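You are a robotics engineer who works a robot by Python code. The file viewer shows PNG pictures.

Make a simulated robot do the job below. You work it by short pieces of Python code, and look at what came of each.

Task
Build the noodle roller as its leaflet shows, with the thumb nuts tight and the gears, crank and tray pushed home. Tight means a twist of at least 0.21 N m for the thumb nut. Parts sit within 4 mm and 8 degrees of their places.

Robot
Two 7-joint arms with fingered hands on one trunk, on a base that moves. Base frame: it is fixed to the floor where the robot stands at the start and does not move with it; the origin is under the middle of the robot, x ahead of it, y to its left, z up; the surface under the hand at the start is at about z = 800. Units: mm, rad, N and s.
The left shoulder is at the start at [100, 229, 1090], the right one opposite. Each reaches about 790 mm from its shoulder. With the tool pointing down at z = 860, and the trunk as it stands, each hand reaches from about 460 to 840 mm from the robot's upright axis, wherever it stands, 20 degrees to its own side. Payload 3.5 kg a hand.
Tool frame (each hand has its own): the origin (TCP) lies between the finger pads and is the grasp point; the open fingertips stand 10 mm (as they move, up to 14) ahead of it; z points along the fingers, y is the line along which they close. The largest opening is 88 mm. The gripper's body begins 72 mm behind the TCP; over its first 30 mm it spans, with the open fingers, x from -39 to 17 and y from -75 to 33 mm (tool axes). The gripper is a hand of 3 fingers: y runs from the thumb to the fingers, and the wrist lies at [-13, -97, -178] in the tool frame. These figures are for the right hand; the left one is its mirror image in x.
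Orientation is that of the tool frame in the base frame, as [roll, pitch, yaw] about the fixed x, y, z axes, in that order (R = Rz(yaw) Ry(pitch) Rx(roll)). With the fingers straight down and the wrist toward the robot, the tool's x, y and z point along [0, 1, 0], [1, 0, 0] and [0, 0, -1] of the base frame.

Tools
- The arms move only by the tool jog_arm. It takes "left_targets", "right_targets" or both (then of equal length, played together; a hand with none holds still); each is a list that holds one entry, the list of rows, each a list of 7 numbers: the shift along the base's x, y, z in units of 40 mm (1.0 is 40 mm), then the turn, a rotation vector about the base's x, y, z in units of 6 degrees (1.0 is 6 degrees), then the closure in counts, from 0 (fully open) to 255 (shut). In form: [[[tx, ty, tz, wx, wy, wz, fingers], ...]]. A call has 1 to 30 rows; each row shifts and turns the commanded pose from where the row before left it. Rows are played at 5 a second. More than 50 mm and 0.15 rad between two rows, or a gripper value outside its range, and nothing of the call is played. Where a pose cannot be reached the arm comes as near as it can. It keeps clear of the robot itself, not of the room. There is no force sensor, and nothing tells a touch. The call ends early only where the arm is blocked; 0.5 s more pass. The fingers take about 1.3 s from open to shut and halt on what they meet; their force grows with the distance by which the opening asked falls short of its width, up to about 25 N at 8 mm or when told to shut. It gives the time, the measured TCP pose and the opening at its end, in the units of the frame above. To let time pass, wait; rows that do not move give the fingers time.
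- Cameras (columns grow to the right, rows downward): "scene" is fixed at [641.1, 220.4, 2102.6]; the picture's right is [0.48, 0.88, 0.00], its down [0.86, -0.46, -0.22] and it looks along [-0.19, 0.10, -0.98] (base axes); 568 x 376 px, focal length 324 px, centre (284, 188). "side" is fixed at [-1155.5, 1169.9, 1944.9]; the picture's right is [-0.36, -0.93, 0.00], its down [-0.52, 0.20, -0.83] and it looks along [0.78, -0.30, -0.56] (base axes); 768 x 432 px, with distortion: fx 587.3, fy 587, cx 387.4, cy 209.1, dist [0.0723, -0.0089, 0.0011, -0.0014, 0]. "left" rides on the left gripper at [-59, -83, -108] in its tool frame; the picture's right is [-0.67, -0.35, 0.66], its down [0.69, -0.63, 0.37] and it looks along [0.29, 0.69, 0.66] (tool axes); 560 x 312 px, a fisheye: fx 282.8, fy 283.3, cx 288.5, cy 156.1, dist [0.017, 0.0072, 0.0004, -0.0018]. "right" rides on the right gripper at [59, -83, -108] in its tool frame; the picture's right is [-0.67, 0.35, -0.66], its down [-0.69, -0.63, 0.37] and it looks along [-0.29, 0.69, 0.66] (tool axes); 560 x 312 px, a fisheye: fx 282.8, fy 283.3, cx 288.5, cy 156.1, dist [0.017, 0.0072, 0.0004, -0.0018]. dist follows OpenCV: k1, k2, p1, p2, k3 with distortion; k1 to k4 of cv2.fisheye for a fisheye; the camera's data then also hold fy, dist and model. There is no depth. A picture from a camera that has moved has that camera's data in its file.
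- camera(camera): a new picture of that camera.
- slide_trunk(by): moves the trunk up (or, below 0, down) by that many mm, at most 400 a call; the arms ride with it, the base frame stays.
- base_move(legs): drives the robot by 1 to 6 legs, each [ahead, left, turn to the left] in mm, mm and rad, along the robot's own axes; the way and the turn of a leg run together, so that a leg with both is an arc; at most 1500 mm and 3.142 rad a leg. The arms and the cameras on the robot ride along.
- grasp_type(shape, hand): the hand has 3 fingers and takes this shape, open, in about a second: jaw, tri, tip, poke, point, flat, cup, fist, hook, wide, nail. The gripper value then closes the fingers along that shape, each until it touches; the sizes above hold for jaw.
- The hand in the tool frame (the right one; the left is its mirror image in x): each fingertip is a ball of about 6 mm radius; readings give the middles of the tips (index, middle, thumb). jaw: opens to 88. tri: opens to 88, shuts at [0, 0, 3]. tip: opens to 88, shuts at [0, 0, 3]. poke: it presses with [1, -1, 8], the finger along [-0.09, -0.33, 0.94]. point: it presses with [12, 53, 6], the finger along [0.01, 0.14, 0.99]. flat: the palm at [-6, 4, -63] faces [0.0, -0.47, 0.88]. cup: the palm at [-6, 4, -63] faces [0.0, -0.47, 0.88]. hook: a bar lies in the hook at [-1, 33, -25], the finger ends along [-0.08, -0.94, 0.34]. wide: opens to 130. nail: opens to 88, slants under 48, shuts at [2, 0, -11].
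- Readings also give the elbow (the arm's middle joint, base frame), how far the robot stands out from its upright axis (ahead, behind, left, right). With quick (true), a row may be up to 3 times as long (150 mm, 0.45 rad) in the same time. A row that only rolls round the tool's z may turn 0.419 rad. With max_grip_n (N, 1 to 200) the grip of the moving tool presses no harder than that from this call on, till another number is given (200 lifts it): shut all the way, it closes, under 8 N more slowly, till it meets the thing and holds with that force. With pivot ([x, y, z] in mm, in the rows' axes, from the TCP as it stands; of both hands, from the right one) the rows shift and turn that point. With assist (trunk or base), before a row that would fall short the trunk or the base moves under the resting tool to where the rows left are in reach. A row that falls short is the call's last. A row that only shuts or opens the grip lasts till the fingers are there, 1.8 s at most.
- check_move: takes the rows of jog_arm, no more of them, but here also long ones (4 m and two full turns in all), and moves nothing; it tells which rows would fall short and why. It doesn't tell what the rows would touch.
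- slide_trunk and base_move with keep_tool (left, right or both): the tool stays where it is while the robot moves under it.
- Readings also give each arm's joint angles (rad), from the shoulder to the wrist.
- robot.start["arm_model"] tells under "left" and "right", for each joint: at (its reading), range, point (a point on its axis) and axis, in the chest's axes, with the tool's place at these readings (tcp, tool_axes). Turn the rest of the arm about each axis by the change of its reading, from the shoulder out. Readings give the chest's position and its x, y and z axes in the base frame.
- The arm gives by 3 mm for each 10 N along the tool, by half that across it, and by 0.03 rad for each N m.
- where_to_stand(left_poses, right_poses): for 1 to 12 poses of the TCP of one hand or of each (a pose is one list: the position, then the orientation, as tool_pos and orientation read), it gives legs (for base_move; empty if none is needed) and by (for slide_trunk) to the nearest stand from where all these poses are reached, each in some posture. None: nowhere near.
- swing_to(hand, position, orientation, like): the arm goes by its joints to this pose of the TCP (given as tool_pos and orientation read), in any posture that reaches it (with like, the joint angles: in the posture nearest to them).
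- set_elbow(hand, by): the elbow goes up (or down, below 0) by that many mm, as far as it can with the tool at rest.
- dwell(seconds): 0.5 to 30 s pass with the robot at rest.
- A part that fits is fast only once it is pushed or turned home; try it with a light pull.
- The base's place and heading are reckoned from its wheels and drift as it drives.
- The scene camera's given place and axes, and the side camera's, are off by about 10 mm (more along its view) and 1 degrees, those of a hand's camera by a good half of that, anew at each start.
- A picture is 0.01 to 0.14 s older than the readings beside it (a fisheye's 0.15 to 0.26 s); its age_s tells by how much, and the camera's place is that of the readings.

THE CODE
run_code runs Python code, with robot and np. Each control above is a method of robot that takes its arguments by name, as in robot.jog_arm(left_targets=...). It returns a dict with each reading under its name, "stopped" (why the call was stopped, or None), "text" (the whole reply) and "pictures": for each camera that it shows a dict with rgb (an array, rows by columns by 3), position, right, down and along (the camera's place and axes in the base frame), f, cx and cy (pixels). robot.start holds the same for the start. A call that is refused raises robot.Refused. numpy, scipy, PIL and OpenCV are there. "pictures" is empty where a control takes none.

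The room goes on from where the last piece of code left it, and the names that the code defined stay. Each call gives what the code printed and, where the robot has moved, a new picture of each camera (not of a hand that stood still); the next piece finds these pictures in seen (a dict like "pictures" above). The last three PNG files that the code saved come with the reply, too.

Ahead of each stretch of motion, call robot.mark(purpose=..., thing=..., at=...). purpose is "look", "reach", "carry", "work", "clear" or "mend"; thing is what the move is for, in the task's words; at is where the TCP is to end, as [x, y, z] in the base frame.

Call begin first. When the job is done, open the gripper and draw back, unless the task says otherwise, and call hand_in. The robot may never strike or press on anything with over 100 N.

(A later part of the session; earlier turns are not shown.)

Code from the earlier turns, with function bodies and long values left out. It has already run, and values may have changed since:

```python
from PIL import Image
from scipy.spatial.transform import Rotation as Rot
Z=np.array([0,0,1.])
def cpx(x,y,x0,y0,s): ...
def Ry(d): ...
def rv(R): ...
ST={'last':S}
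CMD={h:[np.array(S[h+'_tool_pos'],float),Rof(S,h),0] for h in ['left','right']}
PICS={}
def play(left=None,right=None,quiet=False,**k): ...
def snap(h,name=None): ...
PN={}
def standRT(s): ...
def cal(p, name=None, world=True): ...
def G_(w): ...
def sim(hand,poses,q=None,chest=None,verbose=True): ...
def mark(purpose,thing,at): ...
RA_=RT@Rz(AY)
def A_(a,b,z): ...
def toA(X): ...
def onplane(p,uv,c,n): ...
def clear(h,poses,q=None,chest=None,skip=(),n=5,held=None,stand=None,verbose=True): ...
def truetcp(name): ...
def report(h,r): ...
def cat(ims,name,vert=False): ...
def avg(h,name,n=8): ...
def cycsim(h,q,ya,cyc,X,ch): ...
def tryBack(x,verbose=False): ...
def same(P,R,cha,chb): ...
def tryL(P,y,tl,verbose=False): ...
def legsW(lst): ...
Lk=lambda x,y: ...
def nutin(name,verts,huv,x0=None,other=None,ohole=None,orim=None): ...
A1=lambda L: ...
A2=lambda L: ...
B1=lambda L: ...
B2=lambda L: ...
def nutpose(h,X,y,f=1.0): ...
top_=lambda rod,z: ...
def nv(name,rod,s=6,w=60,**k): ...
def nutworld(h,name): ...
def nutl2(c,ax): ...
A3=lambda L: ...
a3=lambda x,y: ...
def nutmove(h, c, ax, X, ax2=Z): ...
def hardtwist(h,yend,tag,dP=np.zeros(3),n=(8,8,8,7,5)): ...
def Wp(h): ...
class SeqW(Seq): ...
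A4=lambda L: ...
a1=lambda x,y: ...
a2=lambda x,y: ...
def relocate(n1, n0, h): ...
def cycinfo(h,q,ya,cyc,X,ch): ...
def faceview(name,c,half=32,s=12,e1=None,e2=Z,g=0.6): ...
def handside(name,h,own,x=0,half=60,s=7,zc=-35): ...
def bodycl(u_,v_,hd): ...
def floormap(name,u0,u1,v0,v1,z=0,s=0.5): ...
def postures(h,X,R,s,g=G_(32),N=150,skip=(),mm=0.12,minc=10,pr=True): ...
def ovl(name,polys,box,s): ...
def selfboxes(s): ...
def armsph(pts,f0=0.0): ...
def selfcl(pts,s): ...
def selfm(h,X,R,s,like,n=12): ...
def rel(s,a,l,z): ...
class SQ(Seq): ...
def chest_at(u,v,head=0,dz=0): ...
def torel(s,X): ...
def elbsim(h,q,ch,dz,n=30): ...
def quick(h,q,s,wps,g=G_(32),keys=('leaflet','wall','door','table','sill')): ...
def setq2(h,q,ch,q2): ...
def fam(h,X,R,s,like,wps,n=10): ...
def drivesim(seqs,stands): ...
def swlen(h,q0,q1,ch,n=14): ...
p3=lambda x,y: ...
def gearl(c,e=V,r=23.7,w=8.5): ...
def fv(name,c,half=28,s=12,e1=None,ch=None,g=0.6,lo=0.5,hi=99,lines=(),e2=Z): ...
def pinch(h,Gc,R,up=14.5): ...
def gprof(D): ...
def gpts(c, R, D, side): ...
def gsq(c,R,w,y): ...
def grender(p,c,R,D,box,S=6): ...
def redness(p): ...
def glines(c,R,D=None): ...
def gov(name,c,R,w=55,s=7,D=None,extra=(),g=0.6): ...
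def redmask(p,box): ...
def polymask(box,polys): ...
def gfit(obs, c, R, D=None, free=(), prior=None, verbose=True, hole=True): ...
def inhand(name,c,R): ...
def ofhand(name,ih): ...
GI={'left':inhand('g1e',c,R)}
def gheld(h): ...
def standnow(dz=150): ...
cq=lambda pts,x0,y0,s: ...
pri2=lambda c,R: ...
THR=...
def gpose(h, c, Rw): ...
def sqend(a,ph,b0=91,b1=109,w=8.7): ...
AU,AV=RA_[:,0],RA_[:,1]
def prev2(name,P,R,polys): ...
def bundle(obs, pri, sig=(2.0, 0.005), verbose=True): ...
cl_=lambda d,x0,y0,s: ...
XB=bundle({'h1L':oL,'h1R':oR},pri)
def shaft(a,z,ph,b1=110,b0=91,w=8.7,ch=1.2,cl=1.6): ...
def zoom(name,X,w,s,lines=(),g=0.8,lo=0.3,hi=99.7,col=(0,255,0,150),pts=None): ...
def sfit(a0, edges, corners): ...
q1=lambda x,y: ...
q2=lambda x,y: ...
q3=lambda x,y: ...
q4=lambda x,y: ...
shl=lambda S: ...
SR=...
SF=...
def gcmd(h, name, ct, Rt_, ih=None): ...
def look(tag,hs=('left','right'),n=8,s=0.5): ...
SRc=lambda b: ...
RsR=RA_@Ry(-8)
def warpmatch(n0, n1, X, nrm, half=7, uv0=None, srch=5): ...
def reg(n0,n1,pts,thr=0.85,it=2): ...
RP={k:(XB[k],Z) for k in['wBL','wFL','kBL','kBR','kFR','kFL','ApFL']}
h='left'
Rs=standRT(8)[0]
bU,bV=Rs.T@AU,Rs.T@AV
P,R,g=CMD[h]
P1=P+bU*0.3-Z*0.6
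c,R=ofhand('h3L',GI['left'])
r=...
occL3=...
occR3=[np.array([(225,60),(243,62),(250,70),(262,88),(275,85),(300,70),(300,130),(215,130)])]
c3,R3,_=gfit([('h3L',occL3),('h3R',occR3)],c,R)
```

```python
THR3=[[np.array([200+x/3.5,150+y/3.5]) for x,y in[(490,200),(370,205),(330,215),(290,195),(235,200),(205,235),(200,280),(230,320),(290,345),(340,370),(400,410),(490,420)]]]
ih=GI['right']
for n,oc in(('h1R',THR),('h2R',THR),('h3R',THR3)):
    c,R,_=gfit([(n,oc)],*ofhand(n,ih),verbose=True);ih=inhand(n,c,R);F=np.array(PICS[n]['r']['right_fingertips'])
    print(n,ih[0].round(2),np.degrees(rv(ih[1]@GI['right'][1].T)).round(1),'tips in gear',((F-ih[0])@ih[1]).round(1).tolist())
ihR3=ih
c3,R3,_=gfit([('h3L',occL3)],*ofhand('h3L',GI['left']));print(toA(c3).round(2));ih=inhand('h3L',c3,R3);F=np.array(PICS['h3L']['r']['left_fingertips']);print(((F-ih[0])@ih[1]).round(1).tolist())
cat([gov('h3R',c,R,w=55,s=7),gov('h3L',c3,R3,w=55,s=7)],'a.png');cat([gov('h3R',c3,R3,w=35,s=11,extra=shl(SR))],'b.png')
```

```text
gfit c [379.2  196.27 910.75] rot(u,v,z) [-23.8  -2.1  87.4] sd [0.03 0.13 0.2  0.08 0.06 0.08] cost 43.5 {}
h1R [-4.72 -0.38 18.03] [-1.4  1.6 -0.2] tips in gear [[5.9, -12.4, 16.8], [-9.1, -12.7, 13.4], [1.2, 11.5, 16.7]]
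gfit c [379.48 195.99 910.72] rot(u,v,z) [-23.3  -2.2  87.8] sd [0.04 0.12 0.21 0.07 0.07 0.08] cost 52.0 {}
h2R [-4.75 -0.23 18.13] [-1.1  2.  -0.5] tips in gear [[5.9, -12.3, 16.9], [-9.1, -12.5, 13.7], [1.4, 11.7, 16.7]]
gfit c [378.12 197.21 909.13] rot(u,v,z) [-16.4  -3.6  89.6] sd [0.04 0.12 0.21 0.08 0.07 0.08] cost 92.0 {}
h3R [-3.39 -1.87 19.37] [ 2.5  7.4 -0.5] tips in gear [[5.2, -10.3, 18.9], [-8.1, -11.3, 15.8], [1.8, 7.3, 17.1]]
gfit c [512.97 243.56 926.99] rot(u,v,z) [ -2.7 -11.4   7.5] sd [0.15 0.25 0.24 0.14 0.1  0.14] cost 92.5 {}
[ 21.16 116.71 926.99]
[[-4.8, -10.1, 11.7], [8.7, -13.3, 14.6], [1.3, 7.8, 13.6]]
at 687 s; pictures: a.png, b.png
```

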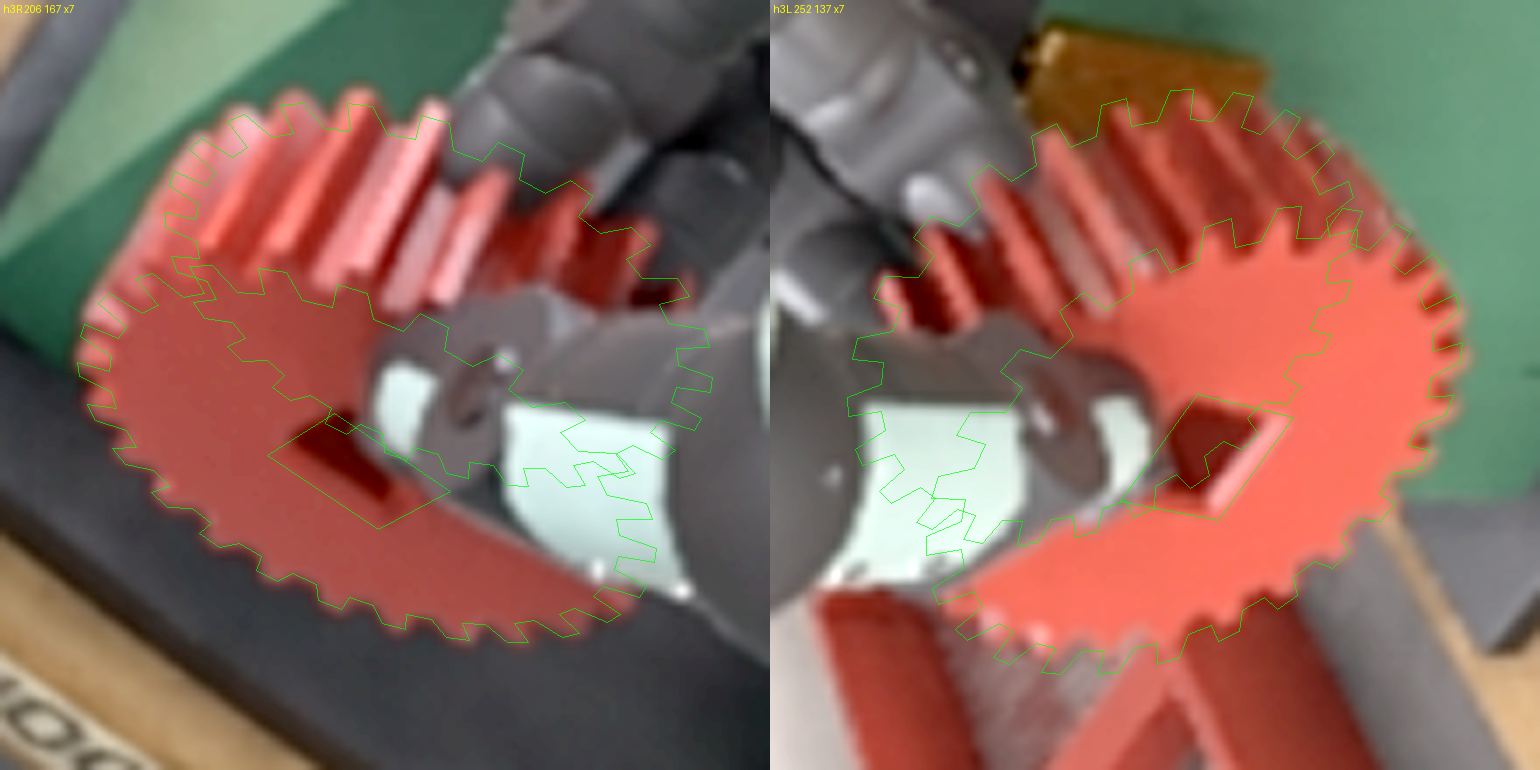

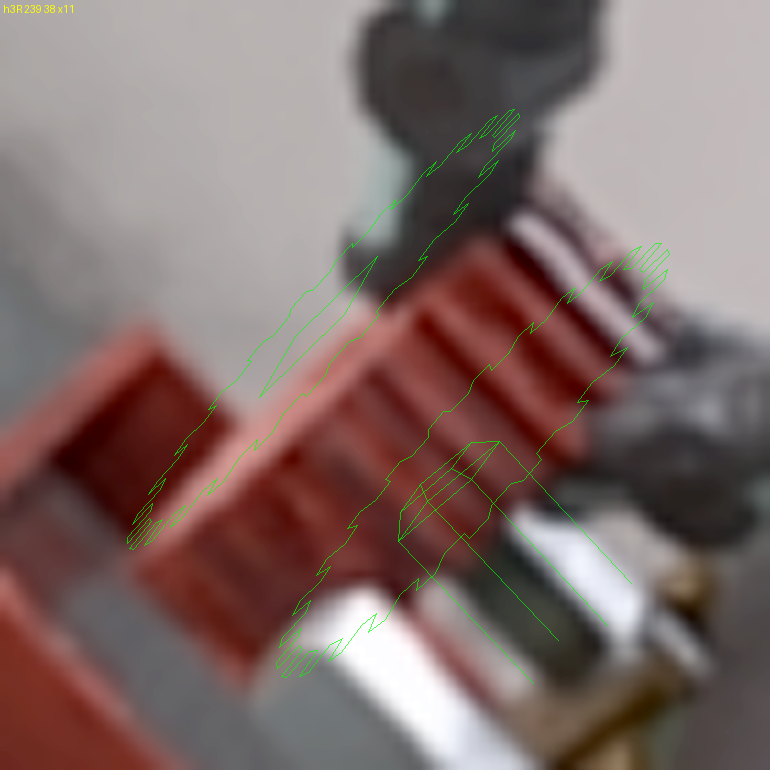

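```python
seen_=set();o=[]
for n,p in PICS.items():
    r=p.get('r')
    if not r or 'time_s' not in r or r['time_s'] in seen_: continue
    seen_.add(r['time_s']);o.append((r['time_s'],n,r.get('left_width'),r.get('right_width')))
o.sort();print(' | '.join('%s %s %s %s'%a for a in o if a[0]>20))
```

```text
20.3 hiL 88.1 87.6 | 24.0 f1a 88.1 87.6 | 25.3 f1b 67.6 87.6 | 29.4 f1g 13.7 87.6 | 34.0 f1h 11.5 87.6 | 34.7 f1h2 13.7 87.6 | 36.0 f1i 14.2 87.6 | 37.0 f1j 14.2 87.6 | 38.3 f1k 15.2 87.6 | 40.6 f1l 15.3 87.6 | 46.6 f2a 44.1 87.6 | 49.5 f2g 15.7 87.6 | 54.4 f2h 14.2 87.6 | 55.6 f2i 13.7 87.6 | 56.8 f2j 13.7 87.6 | 58.1 f2k 13.7 87.6 | 60.8 f2l 14.7 87.6 | 66.9 a1L 43.5 44.6 | 68.8 a2L 43.5 44.6 | 73.3 b2a 43.5 45.1 | 76.2 b2b 43.5 43.7 | 78.9 b2g 43.5 24.3 | 84.3 b2h 43.5 24.1 | 85.5 b2i 43.5 24.1 | 87.1 b2j 43.5 24.6 | 92.5 b3a 43.5 45.8 | 95.4 b3g 43.5 23.4 | 98.4 b3h 43.5 23.2 | 100.3 b3j 43.5 21.0 | 105.1 b4a 43.5 41.1 | 106.5 b4b 43.5 37.8 | 108.5 b4g 43.5 22.5 | 112.5 sc3 43.5 0.0 | 116.3 b4c 43.5 53.2 | 119.3 b4d 43.5 22.4 | 122.2 b4e 43.5 20.1 | 127.3 b4f 43.5 48.8 | 130.7 b4g2 43.5 18.2 | 131.8 b4k 43.5 17.3 | 135.8 b4h 43.5 17.3 | 137.7 b4j 43.5 17.8 | 145.9 s3L 43.5 46.1 | 148.7 b1a 43.7 46.1 | 150.1 b1b 40.5 46.1 | 150.7 b1c 40.2 46.1 | 153.4 b1d 20.1 46.1 | 157.9 b1h 20.9 46.1 | 158.8 b1i 20.9 46.1 | 160.5 b1j 22.6 46.1 | 167.0 ro1 63.7 46.1 | 168.3 ro2 58.3 46.1 | 169.6 ro3 55.8 46.1 | 170.9 ro4 37.0 46.1 | 172.2 ro5 33.3 46.1 | 174.5 ro6 33.0 46.1 | 178.5 ro7 33.8 46.1 | 179.8 ro8 33.8 46.1 | 181.2 ro9 32.7 46.1 | 182.9 ro10 63.0 46.1 | 188.0 rp1 59.0 46.1 | 189.3 rp2 54.1 46.1 | 191.0 rp3 33.6 46.1 | 193.1 rp4 33.7 46.1 | 198.7 rp5 33.7 46.1 | 199.9 rp6 34.2 46.1 | 200.8 rp7 33.6 46.1 | 202.3 rp8 33.1 46.1 | 203.2 rp9 33.2 46.1 | 204.3 rp10 32.9 46.1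 | 205.5 rq1 48.3 46.1 | 211.2 c1a 41.3 46.1 | 214.1 c1b 15.6 46.1 | 215.2 c1c 15.5 46.1 | 218.3 c1d 13.7 46.1 | 219.8 c1e 14.4 46.1 | 221.1 c1f 14.7 46.1 | 223.5 c1g 35.6 46.1 | 228.2 c2a 41.2 46.1 | 232.2 c2c 15.2 46.1 | 236.9 c2d 15.3 46.1 | 238.2 c2e 15.3 46.1 | 239.9 c2f 15.3 46.1 | 241.6 c2g 15.3 46.1 | 245.2 c2h 36.9 46.1 | 248.8 n1a 38.6 42.0 | 251.0 n1b 38.6 25.4 | 252.3 n1c 38.6 22.0 | 254.7 n1d 38.6 41.5 | 255.4 n1e 38.6 41.6 | 256.9 n1f 38.6 24.2 | 258.1 n1g 38.6 22.5 | 262.3 n1h 38.6 22.6 | 263.9 n1i 38.6 23.3 | 264.9 n1j 38.6 23.0 | 266.7 n1k 38.6 22.9 | 268.5 n1l 38.6 22.6 | 270.8 n1m 38.6 41.5 | 277.1 n1n 38.6 38.4 | 304.9 n1o 38.6 37.2 | 329.4 n1p 38.6 21.3 | 331.3 n1q0 38.6 36.9 | 333.4 n1q1 38.6 19.0 | 334.7 n1rL 38.6 36.9 | 338.0 n1s1 38.6 17.8 | 339.5 n1s2 38.6 39.0 | 347.9 n2a 38.6 41.2 | 349.2 n2b 38.6 41.2 | 350.5 n2c 38.6 25.8 | 351.7 n2d 38.6 25.8 | 356.4 n2e 38.6 23.5 | 357.4 n2f 38.6 23.1 | 359.2 n2g 38.6 23.8 | 362.1 n2h 38.6 23.2 | 394.0 fr3 38.6 24.2 | 406.6 fr4 38.6 21.9 | 410.9 fr5 38.6 15.7 | 412.0 fr6 38.6 14.2 | 412.5 fr6b 38.6 14.0 | 417.7 fr7 38.6 18.3 | 419.0 fr8 38.6 11.0 | 421.8 fr9 38.6 40.9 | 424.5 fr10 38.6 16.1 | 426.6 fr11 38.6 39.6 | 429.8 fr12 38.6 6.4 | 432.0 fr13 38.6 41.1 | 441.4 s4R 38.6 41.1 | 449.6 nBa 40.6 41.1 | 452.0 nBb 40.6 41.1 | 454.1 nBc 40.6 41.1 | 458.2 nBd 20.4 23.1 | 462.4 s4R2 19.5 23.0 | 474.2 s5R 21.4 22.1 | 477.4 bl1 22.0 23.1 | 478.6 bl2 22.0 23.1 | 480.6 bl3 22.0 23.6 | 483.2 bl4 21.7 22.9 | 505.2 bl5 19.9 22.0 | 532.9 bl6 19.2 25.6 | 538.0 bl7 16.1 20.5 | 539.5 dr2R 0.1 20.0 | 543.9 blt1 0.1 19.8 | 545.2 blt2 0.1 40.3 | 549.9 nFa 39.2 40.4 | 551.4 nFb 40.5 40.4 | 553.4 nFc 22.9 40.4 | 556.6 fl1 21.1 40.4 | 558.2 fl2 21.1 40.4 | 560.9 fl3 21.8 40.4 | 563.5 fl4 22.7 40.4 | 587.1 fl5 24.4 40.4 | 615.6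 fl6 23.4 40.4 | 619.8 flt1 19.3 40.4 | 621.3 flt2 40.6 40.4 | 623.9 frz1 34.8 40.4 | 625.2 frz2 34.8 40.4 | 627.5 frt1 34.8 12.9 | 629.2 frt2 34.8 40.6 | 634.3 t0L 33.7 33.9 | 643.3 s6L 33.7 33.9 | 645.4 g1a 33.3 33.9 | 647.0 g1b 33.3 33.9 | 649.0 g1c 29.0 33.9 | 650.1 g1d 17.3 33.9 | 651.6 g1e 16.3 33.9 | 658.6 s7L 16.0 33.9 | 662.9 g2a 16.0 33.9 | 665.0 g2b 16.0 33.9 | 667.0 g2d 16.0 15.6 | 668.4 g2e 16.0 15.3 | 680.6 s8L 15.7 15.9 | 683.9 h1L 14.5 12.8 | 685.4 h2L 14.4 12.8 | 687.1 h3L 12.2 9.2
at 687 s; pictures: none, as the robot has not moved
```

```python
mark('work','gear',CMD['left'][0])
r=play(left=[(CMD['left'][0],CMD['left'][1],G_(13.7))],right=[(CMD['right'][0],CMD['right'][1],G_(13.0))],quiet=True,max_grip_n=12)
print(r['time_s'],r['left_width'],r['left_fingertips'],r['right_width'],r['right_fingertips'])
for h in('left','right'):
    nm='h4'+h[0].upper();snap(h,nm);avg(h,nm,8);PICS[nm]['cmd']=(CMD[h][0].copy(),CMD[h][1].copy())
PN['h4L']=PN['h2L'].copy();reg('h1L','h4L',RP);relocate('h4R','h1R','right')
c,R=ofhand('h4L',GI['left']);print(toA(c).round(2))
cat([gov('h4L',c,R,w=55,s=7,extra=shl(SF)),gov('h4R',c,R,w=35,s=11,extra=shl(SR)+shl(SF))],'a.png')
cat([gov('h4R',*ofhand('h4R',ihR3),w=55,s=7)],'b.png')
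```

```text
688.7 13.2 [[-4.6, 12.5, 4.4], [9.0, 12.2, 3.2], [-1.2, -15.2, 2.7]] 13.4 [[5.2, 11.3, 3.1], [-9.0, 11.7, 3.1], [0.1, -13.4, 2.9]]
locate h4L [-0.7  1.5  0.4] [-0.13  0.03 -0.05] [ 0.8  0.5  0.4  0.4  0.  -0.3 -0.2 -0.  -0.1  0.2 -0.5 -0.4  0.1  0.4 -0.1 -0.3 -0.1  0.  -0.1 -0.2 -0.  -0. ]
['wBL', 'wFL', 'kBL', 'kBR', 'kFR', 'kFL', 'ApFL', 'fb', 'bF', 'bF2', 'tFe']
n 83 med res 0.12 dP [-0.22 -1.25 -0.4 ] drot [-0.03  0.06  0.02] sd 0.014
PN [-0.1 -0.6 -0.3] [-0.26 -0.07  0.07]
[ 23.21 114.79 924.05]
at 689 s; pictures: scene, right, left, side, a.png, b.png
```

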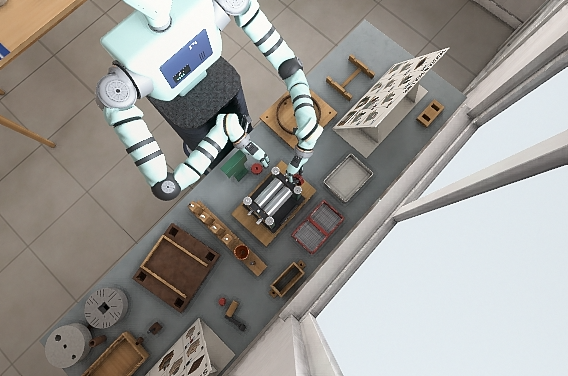

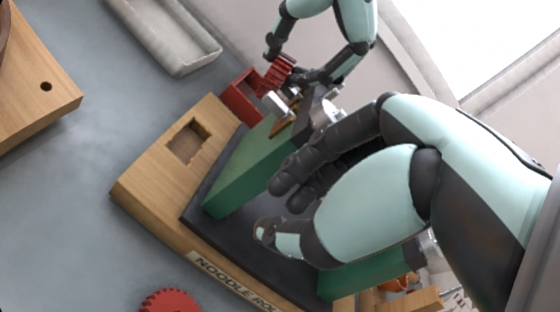

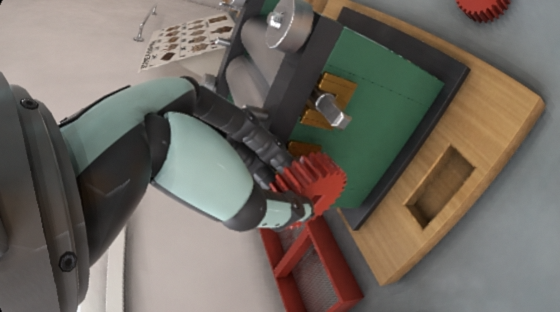

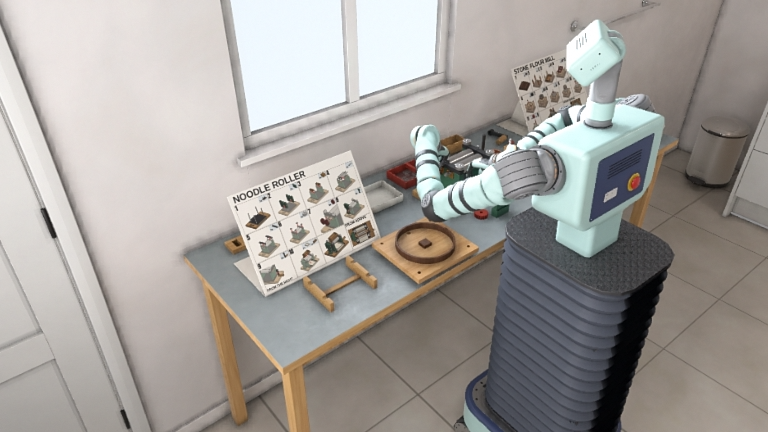

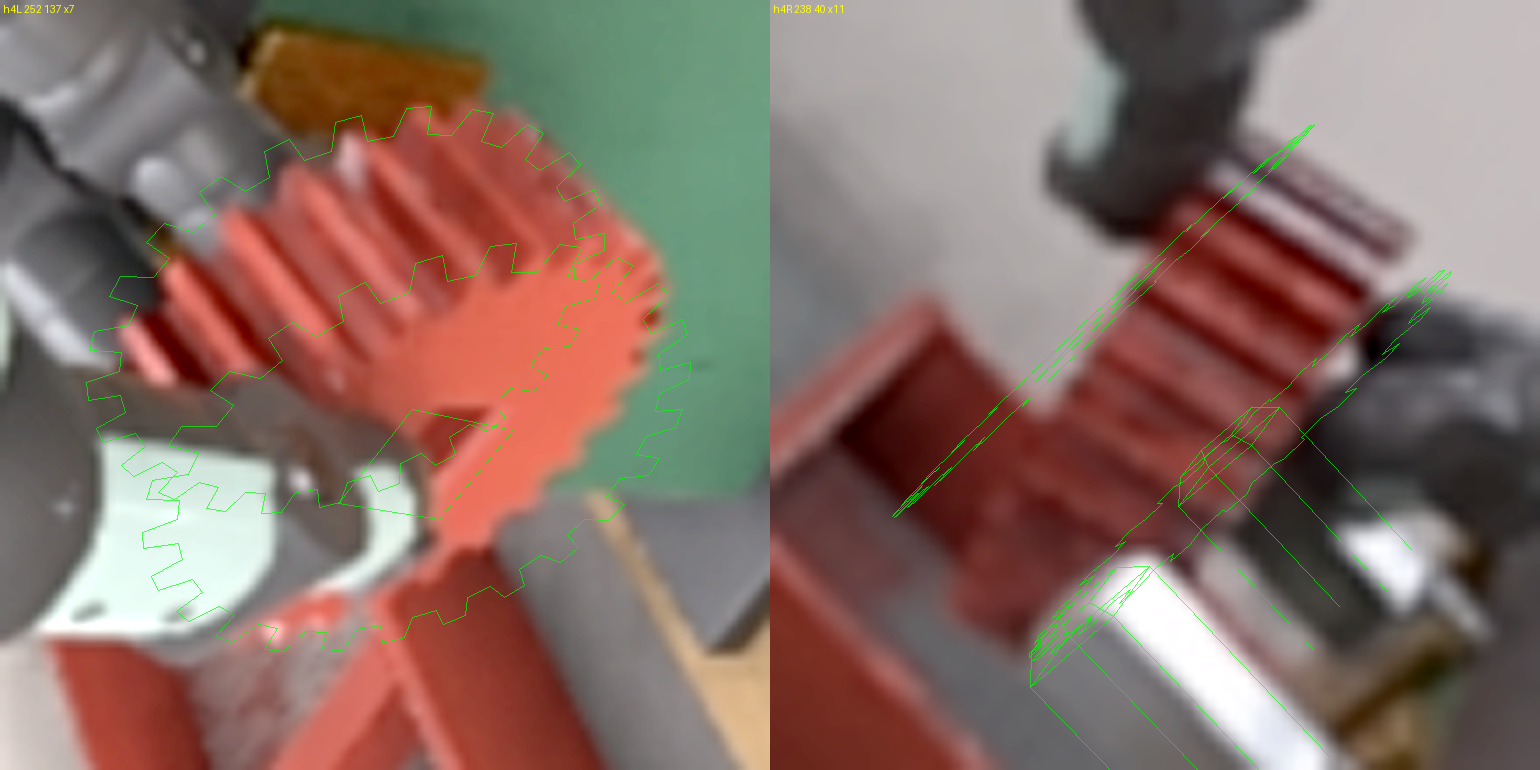

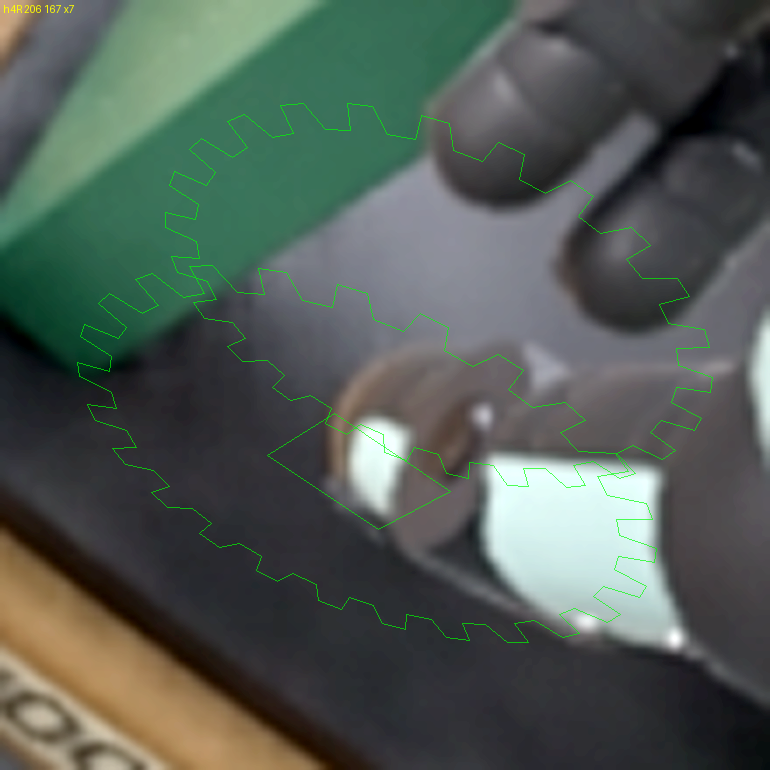

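```python
cat([fv('h4R',A_(16,110,935),40,12,-AV,g=0.7)],'c.png')
occL4=[cq([(0,340),(110,370),(240,380),(330,410),(420,440),(440,500),(430,560),(470,540),(500,530),(640,770),(0,770)],252,137,7)]
occR4=[np.array([(215,55),(243,66),(246,78),(262,92),(272,88),(276,84),(290,84),(300,130),(215,130)])]
c0=A_(23.2,114.5,923.5);R0=Rot.from_rotvec(-AU*np.radians(13)).as_matrix()@RsR
c4,R4,_=gfit([('h4L',occL4),('h4R',occR4)],c0,R0);print(toA(c4).round(2))
cat([gov('h4L',c4,R4,w=55,s=7),gov('h4R',c4,R4,w=35,s=11,extra=shl(SR))],'a.png')
Pt,Rt=truetcp('h4L');F=np.array(PICS['h4L']['r']['left_fingertips'])@Rt.T+Pt;print([toA(f).round(1) for f in F],((F-c4)@R4).round(1))
```

```text
gfit c [516.   239.28 923.08] rot(u,v,z) [-16.4 -11.    1.5] sd [0.05 0.05 0.08 0.05 0.08 0.09] cost 401.1 {}
[ 24.13 112.39 923.08]
[array([ 16.1, 103.9, 936.1]), array([ 28.4, 104.4, 942. ]), array([ 18.9, 131.7, 937.7])] [[ -5.8 -11.9  11.4]
 [  7.3 -13.   14.8]
 [ -1.7  14.3  20.1]]
at 689 s; pictures: c.png, a.png
```

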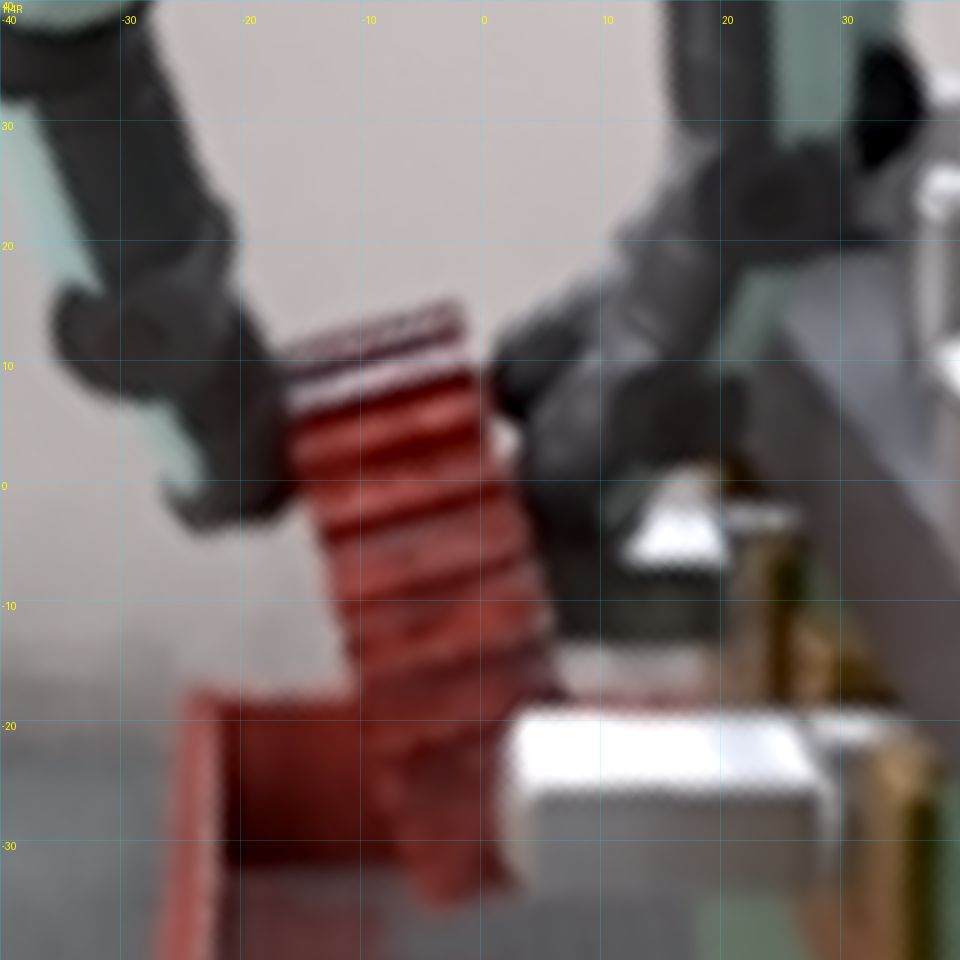

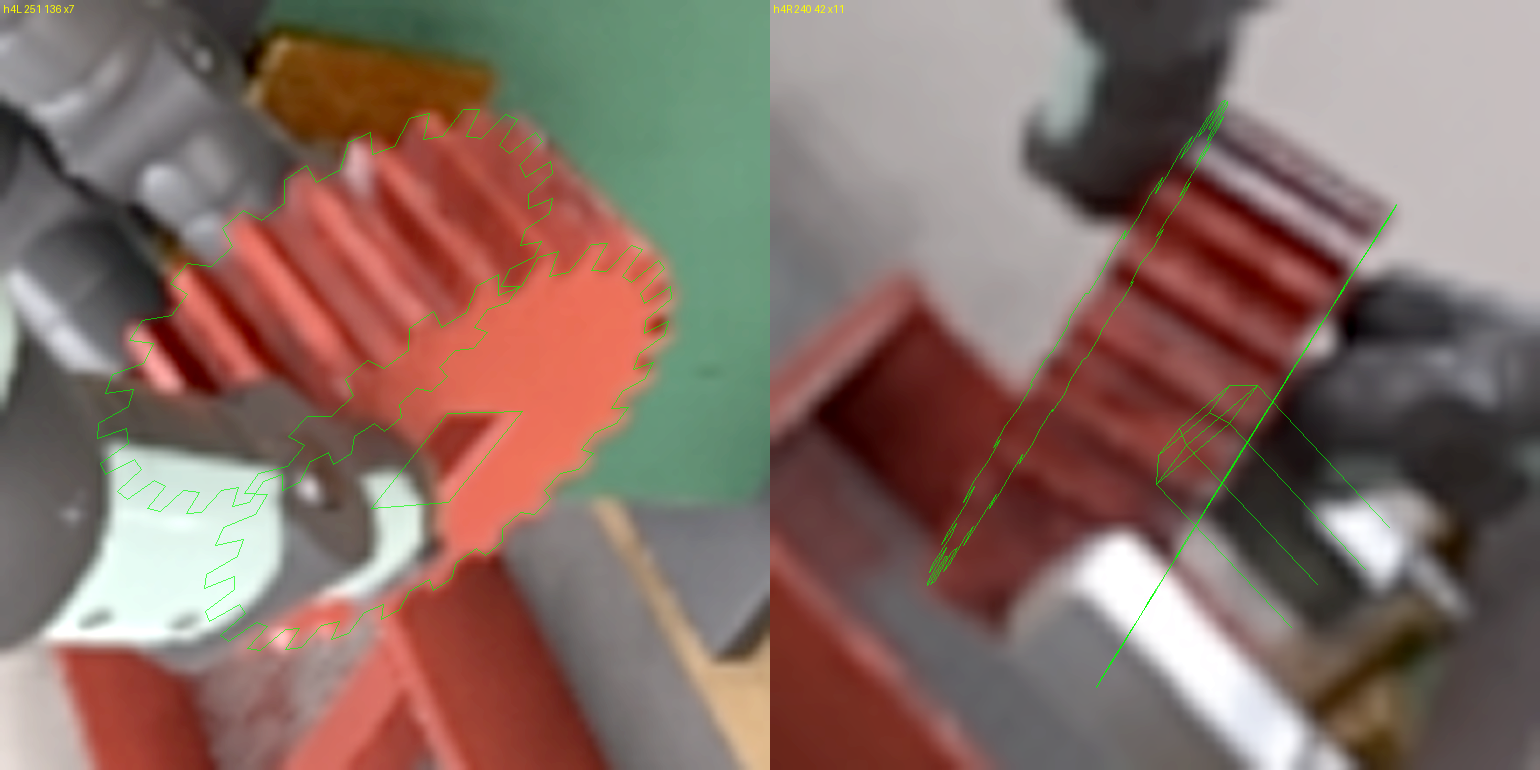

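```python
h='left';P0_,R0_=PICS['h4L']['cmd'];Pt,Rt=truetcp('h4L');g=CMD[h][2];Rs=standRT(8)[0]
Fm=np.array([2.2,12.6,3.3]);F0=Pt+Rt@Fm;print(toA(F0).round(1))
def lean(th,loc,X):
    D=Rot.from_rotvec(-AU*np.radians(th)).as_matrix();Pn=X-D@Rt@loc;return P0_+Rs.T@(Pn-Pt),Rs.T@D@Rs@R0_
ps=[(*lean(th,Fm,F0-AV*db+Z*dz),g) for th,db,dz in((4,0.1,0),(9,0.4,0.2),(13.5,0.9,0.6),(16.5,2.0,1.3),(18,3.7,2.4),(19.2,5.4,3.5),(20,7.0,4.5))]
sim(h,ps);clear(h,ps)
mark('mend','gear',ps[-1][0])
r=play(left=ps,quiet=True);report(h,r)
look('h5')
PN['h5L']=PN['h4L'].copy();relocate('h5R','h1R','right')
cat([fv('h5R',A_(16,110,935),40,12,-AV,g=0.7)],'c.png')
```

```text
[ 22.1 103.9 939.5]
left ok rows 7 min margin 0.63 j2 row 6 err 0.0 camgap 91 max dq 0.08 elbow zmin 1012 end elb [ 202.  506. 1012.] q [ 0.71  0.23 -0.31  1.31  1.57 -1.23 -0.92]
  clear: [('pinL', (-1, 'fing', 0)), ('capL', (1, 'fing', 6)), ('frameL', (5, 'fing', 6)), ('nutBL', (7, 'fing', 6)), ('rod5474', (20, 'fing', 6))]
t 691.6 err [-0.4  2.6  0.6] rz 0.15 w 14.7 tips x [-5.   9.2  0.5] (array([1.5, 0.1]), 14.3) q [ 0.71  0.24 -0.32  1.33  1.57 -1.23 -0.91] None
left settled [511.  234.2 941. ] err [0.1 1.7 1.8] [-0.05  0.04 -0.  ]
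n 83 med res 0.14 dP [-0.16 -1.47 -0.49] drot [-0.    0.03  0.02] sd 0.019
PN [-0.3 -0.5 -0.4] [-0.28 -0.02  0.07]
at 692 s; pictures: scene, left, side, c.png
```

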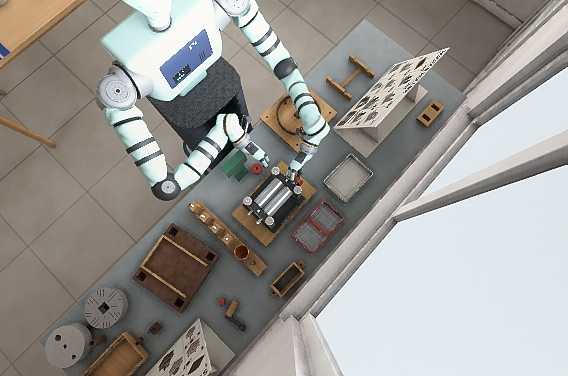

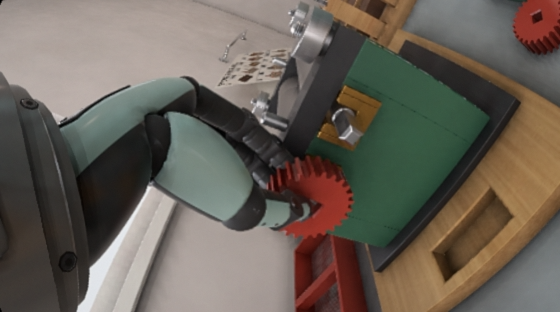

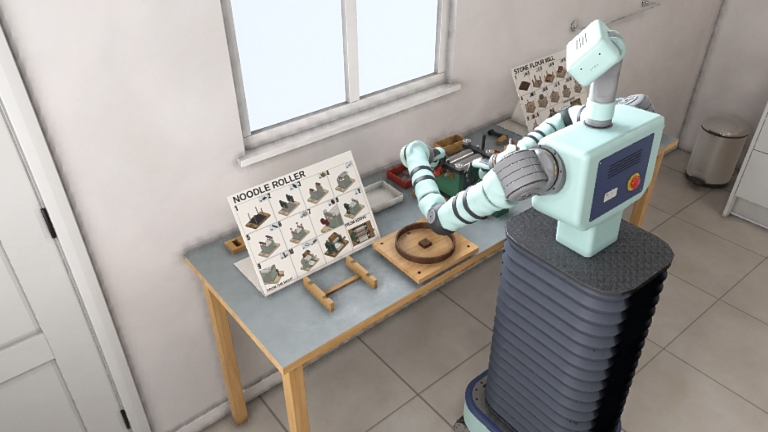

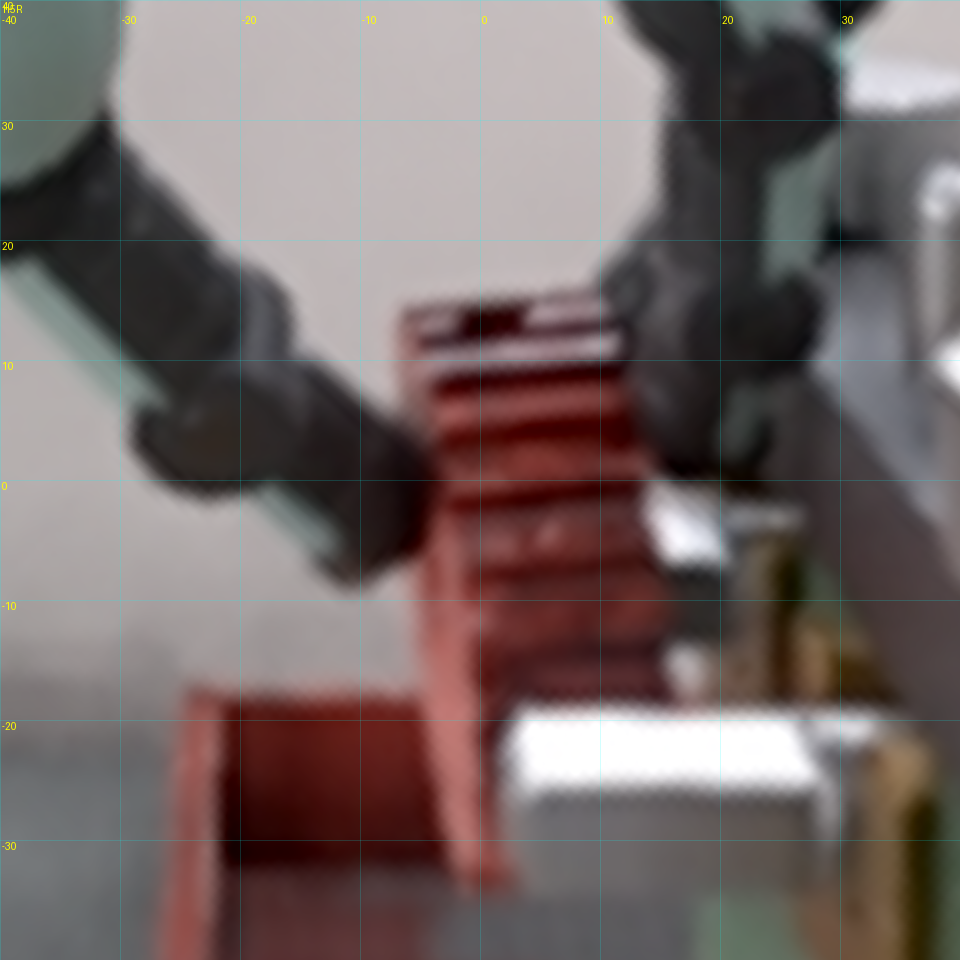

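```python
h='left';P0_,R0_=PICS['h5L']['cmd'];Pt,Rt=truetcp('h5L')
F=np.array(PICS['h5L']['r']['left_fingertips']);print(F,[toA(Pt+Rt@f).round(1) for f in F])
th_=lambda w:np.array([0.2,-(w/2+6.6),2.7]);T0=Pt+Rt@th_(13.7)
def leanT(th,w,db,dz,da=0): return (*lean(th,th_(w),T0-AV*db+Z*dz+AU*da),G_(w))
ps=[leanT(*a) for a in((7,17,0,0.7,0.5),(14.5,20.5,0.3,1.3,1),(22,24,0.8,1.8,1.5),(27,27,2.5,2,2),(27,27,5.5,2,2),(27,27,8.5,2,2),(27,27,11,2,2),(27,27,12.5,2,2))]
sim(h,ps);clear(h,ps)
mark('work','gear',ps[-1][0])
r=play(left=ps,quiet=True,max_grip_n=200);report(h,r);print(r['left_fingertips'])
for h_ in('left','right'):
    nm='h6'+h_[0].upper();snap(h_,nm);avg(h_,nm,8);PICS[nm]['cmd']=(CMD[h_][0].copy(),CMD[h_][1].copy())
PN['h6L']=PN['h4L'].copy();relocate('h6R','h1R','right')
cat([fv('h6R',A_(16,110,935),40,12,-AV,g=0.7)],'c.png')
```

```text
[[ -5.   12.9   2.8]
 [  9.2  12.2   2.7]
 [  0.3 -15.2   2.2]] [array([ 14.7,  95.4, 942.1]), array([ 27.9,  97.9, 946.6]), array([ 19.6, 122.3, 933.7])]
left ok rows 8 min margin 0.50 j2 row 7 err 0.0 camgap 97 max dq 0.13 elbow zmin 991 end elb [180. 477. 992.] q [ 0.64  0.1  -0.09  1.12  2.   -1.22 -1.36]
  clear: [('capL', (0, 'fing', 0)), ('nutBL', (5, 'fing', 1)), ('pinL', (6, 'fing', 0)), ('frameL', (8, 'fing', 0)), ('rod5474', (14, 'fing', 7))]
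t 694.2 err [-0.5  5.3  2. ] rz 0.16 w 27.9 tips x [-5.1  9.5  0.8] (array([ 3.2, -0.2]), 20.5) q [ 0.64  0.2  -0.24  1.15  2.11 -1.1  -1.38] None
[[-5.1, 18.5, 3.4], [9.5, 19.3, 2.8], [0.8, -20.6, 2.1]]
n 90 med res 0.11 dP [-0.84  0.05 -0.13] drot [-0.08 -0.02  0.01] sd 0.011
PN [-0.4  0.6 -0.5] [-0.31 -0.05  0.14]
at 694 s; pictures: scene, left, side, c.png
```

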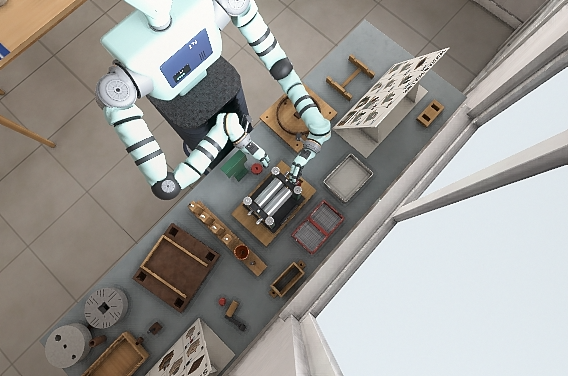

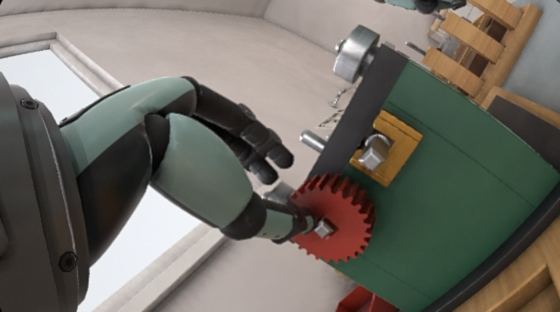

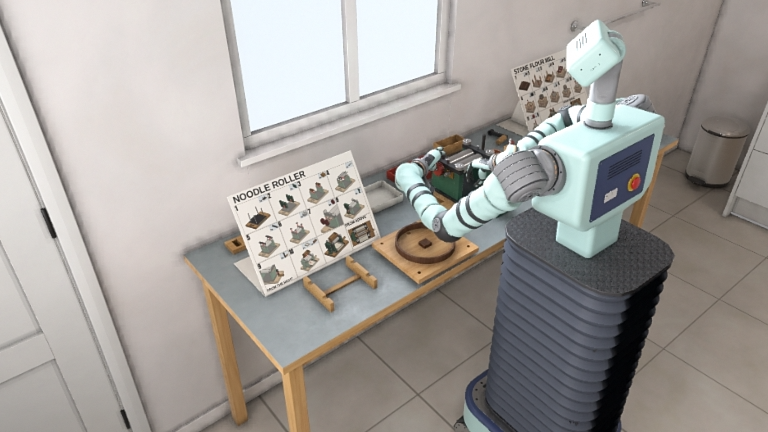

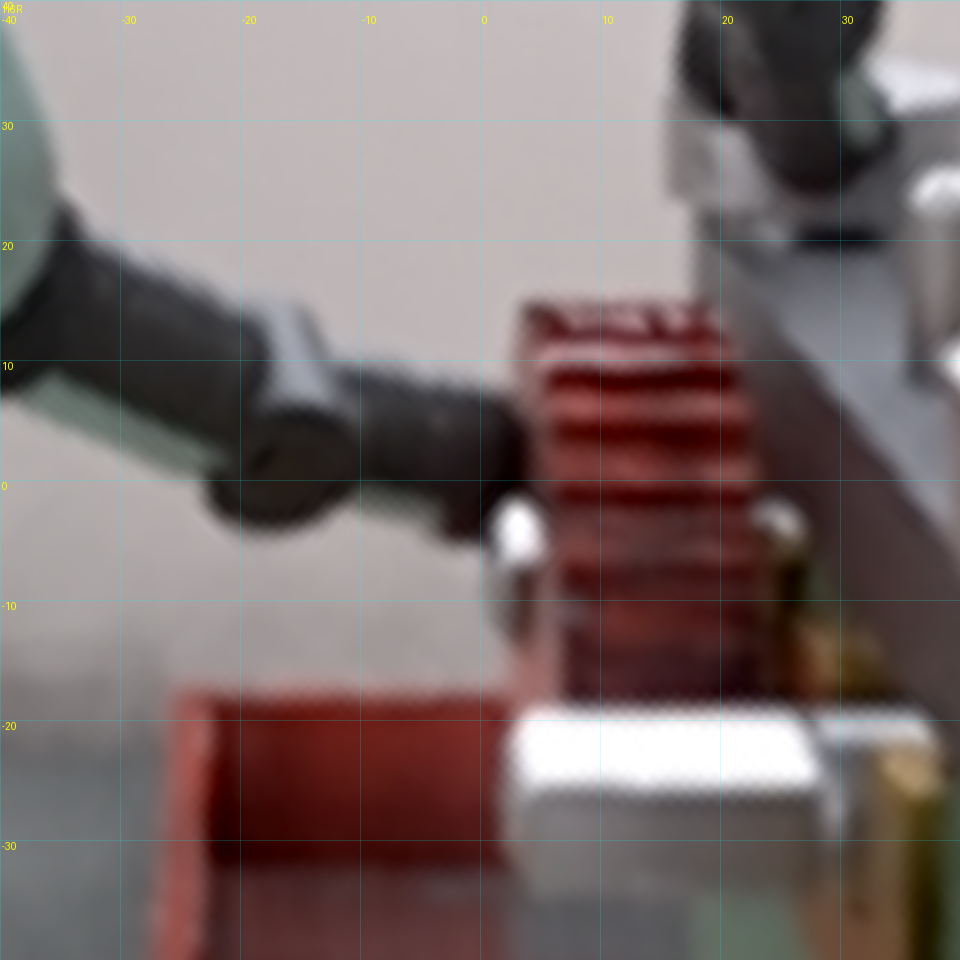

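```python
RP2={k:v for k,v in RP.items() if k in('fb','ft','bF','bF2','tFe','pinL','ApFL')}
RP2['bF3']=(np.ravel(onplane(cal('h1L'),cpx(484,428,190,0,5),XB['bF'],AV)),AV);RP2['bF4']=(np.ravel(onplane(cal('h1L'),cpx(613,478,190,0,5),XB['bF'],AV)),AV)
reg('h1L','h6L',RP2,thr=0.75)
occ=[np.array([(240,175),(275,190),(300,200),(312,215),(305,237),(285,245),(240,250)]),np.array([(335,285),(400,285),(400,312),(335,312)])]
c6,R6,_=gfit([('h6L',occ)],A_(23.2,97.5,924),RA_@Ry(-11),prior=lambda c,R:(toA(c)[[0,2]]-[23.2,924])*1.0);print(toA(c6).round(2))
cat([gov('h6L',c6,R6,w=55,s=7,extra=shl(SF)+shl(SR)),gov('h6R',c6,R6,w=35,s=11,extra=shl(SR)+shl(SF))],'a.png')
cat([fv(n,A_(23,98,930),20,18,-AV,g=0.7) for n in('h1R','h6R')],'b.png')
```

```text
locate h6L [0.8 0.1 2.5] [ 0.07  0.06 -0.03] [-0. -0.]
['tFe']
gfit c [515.72 221.66 928.25] rot(u,v,z) [ -1.2 -11.5  -1.6] sd [0.08 0.13 0.03 0.12 0.06 0.13] cost 271.7 {}
[ 23.63  94.77 928.25]
at 694 s; pictures: a.png, b.png
```

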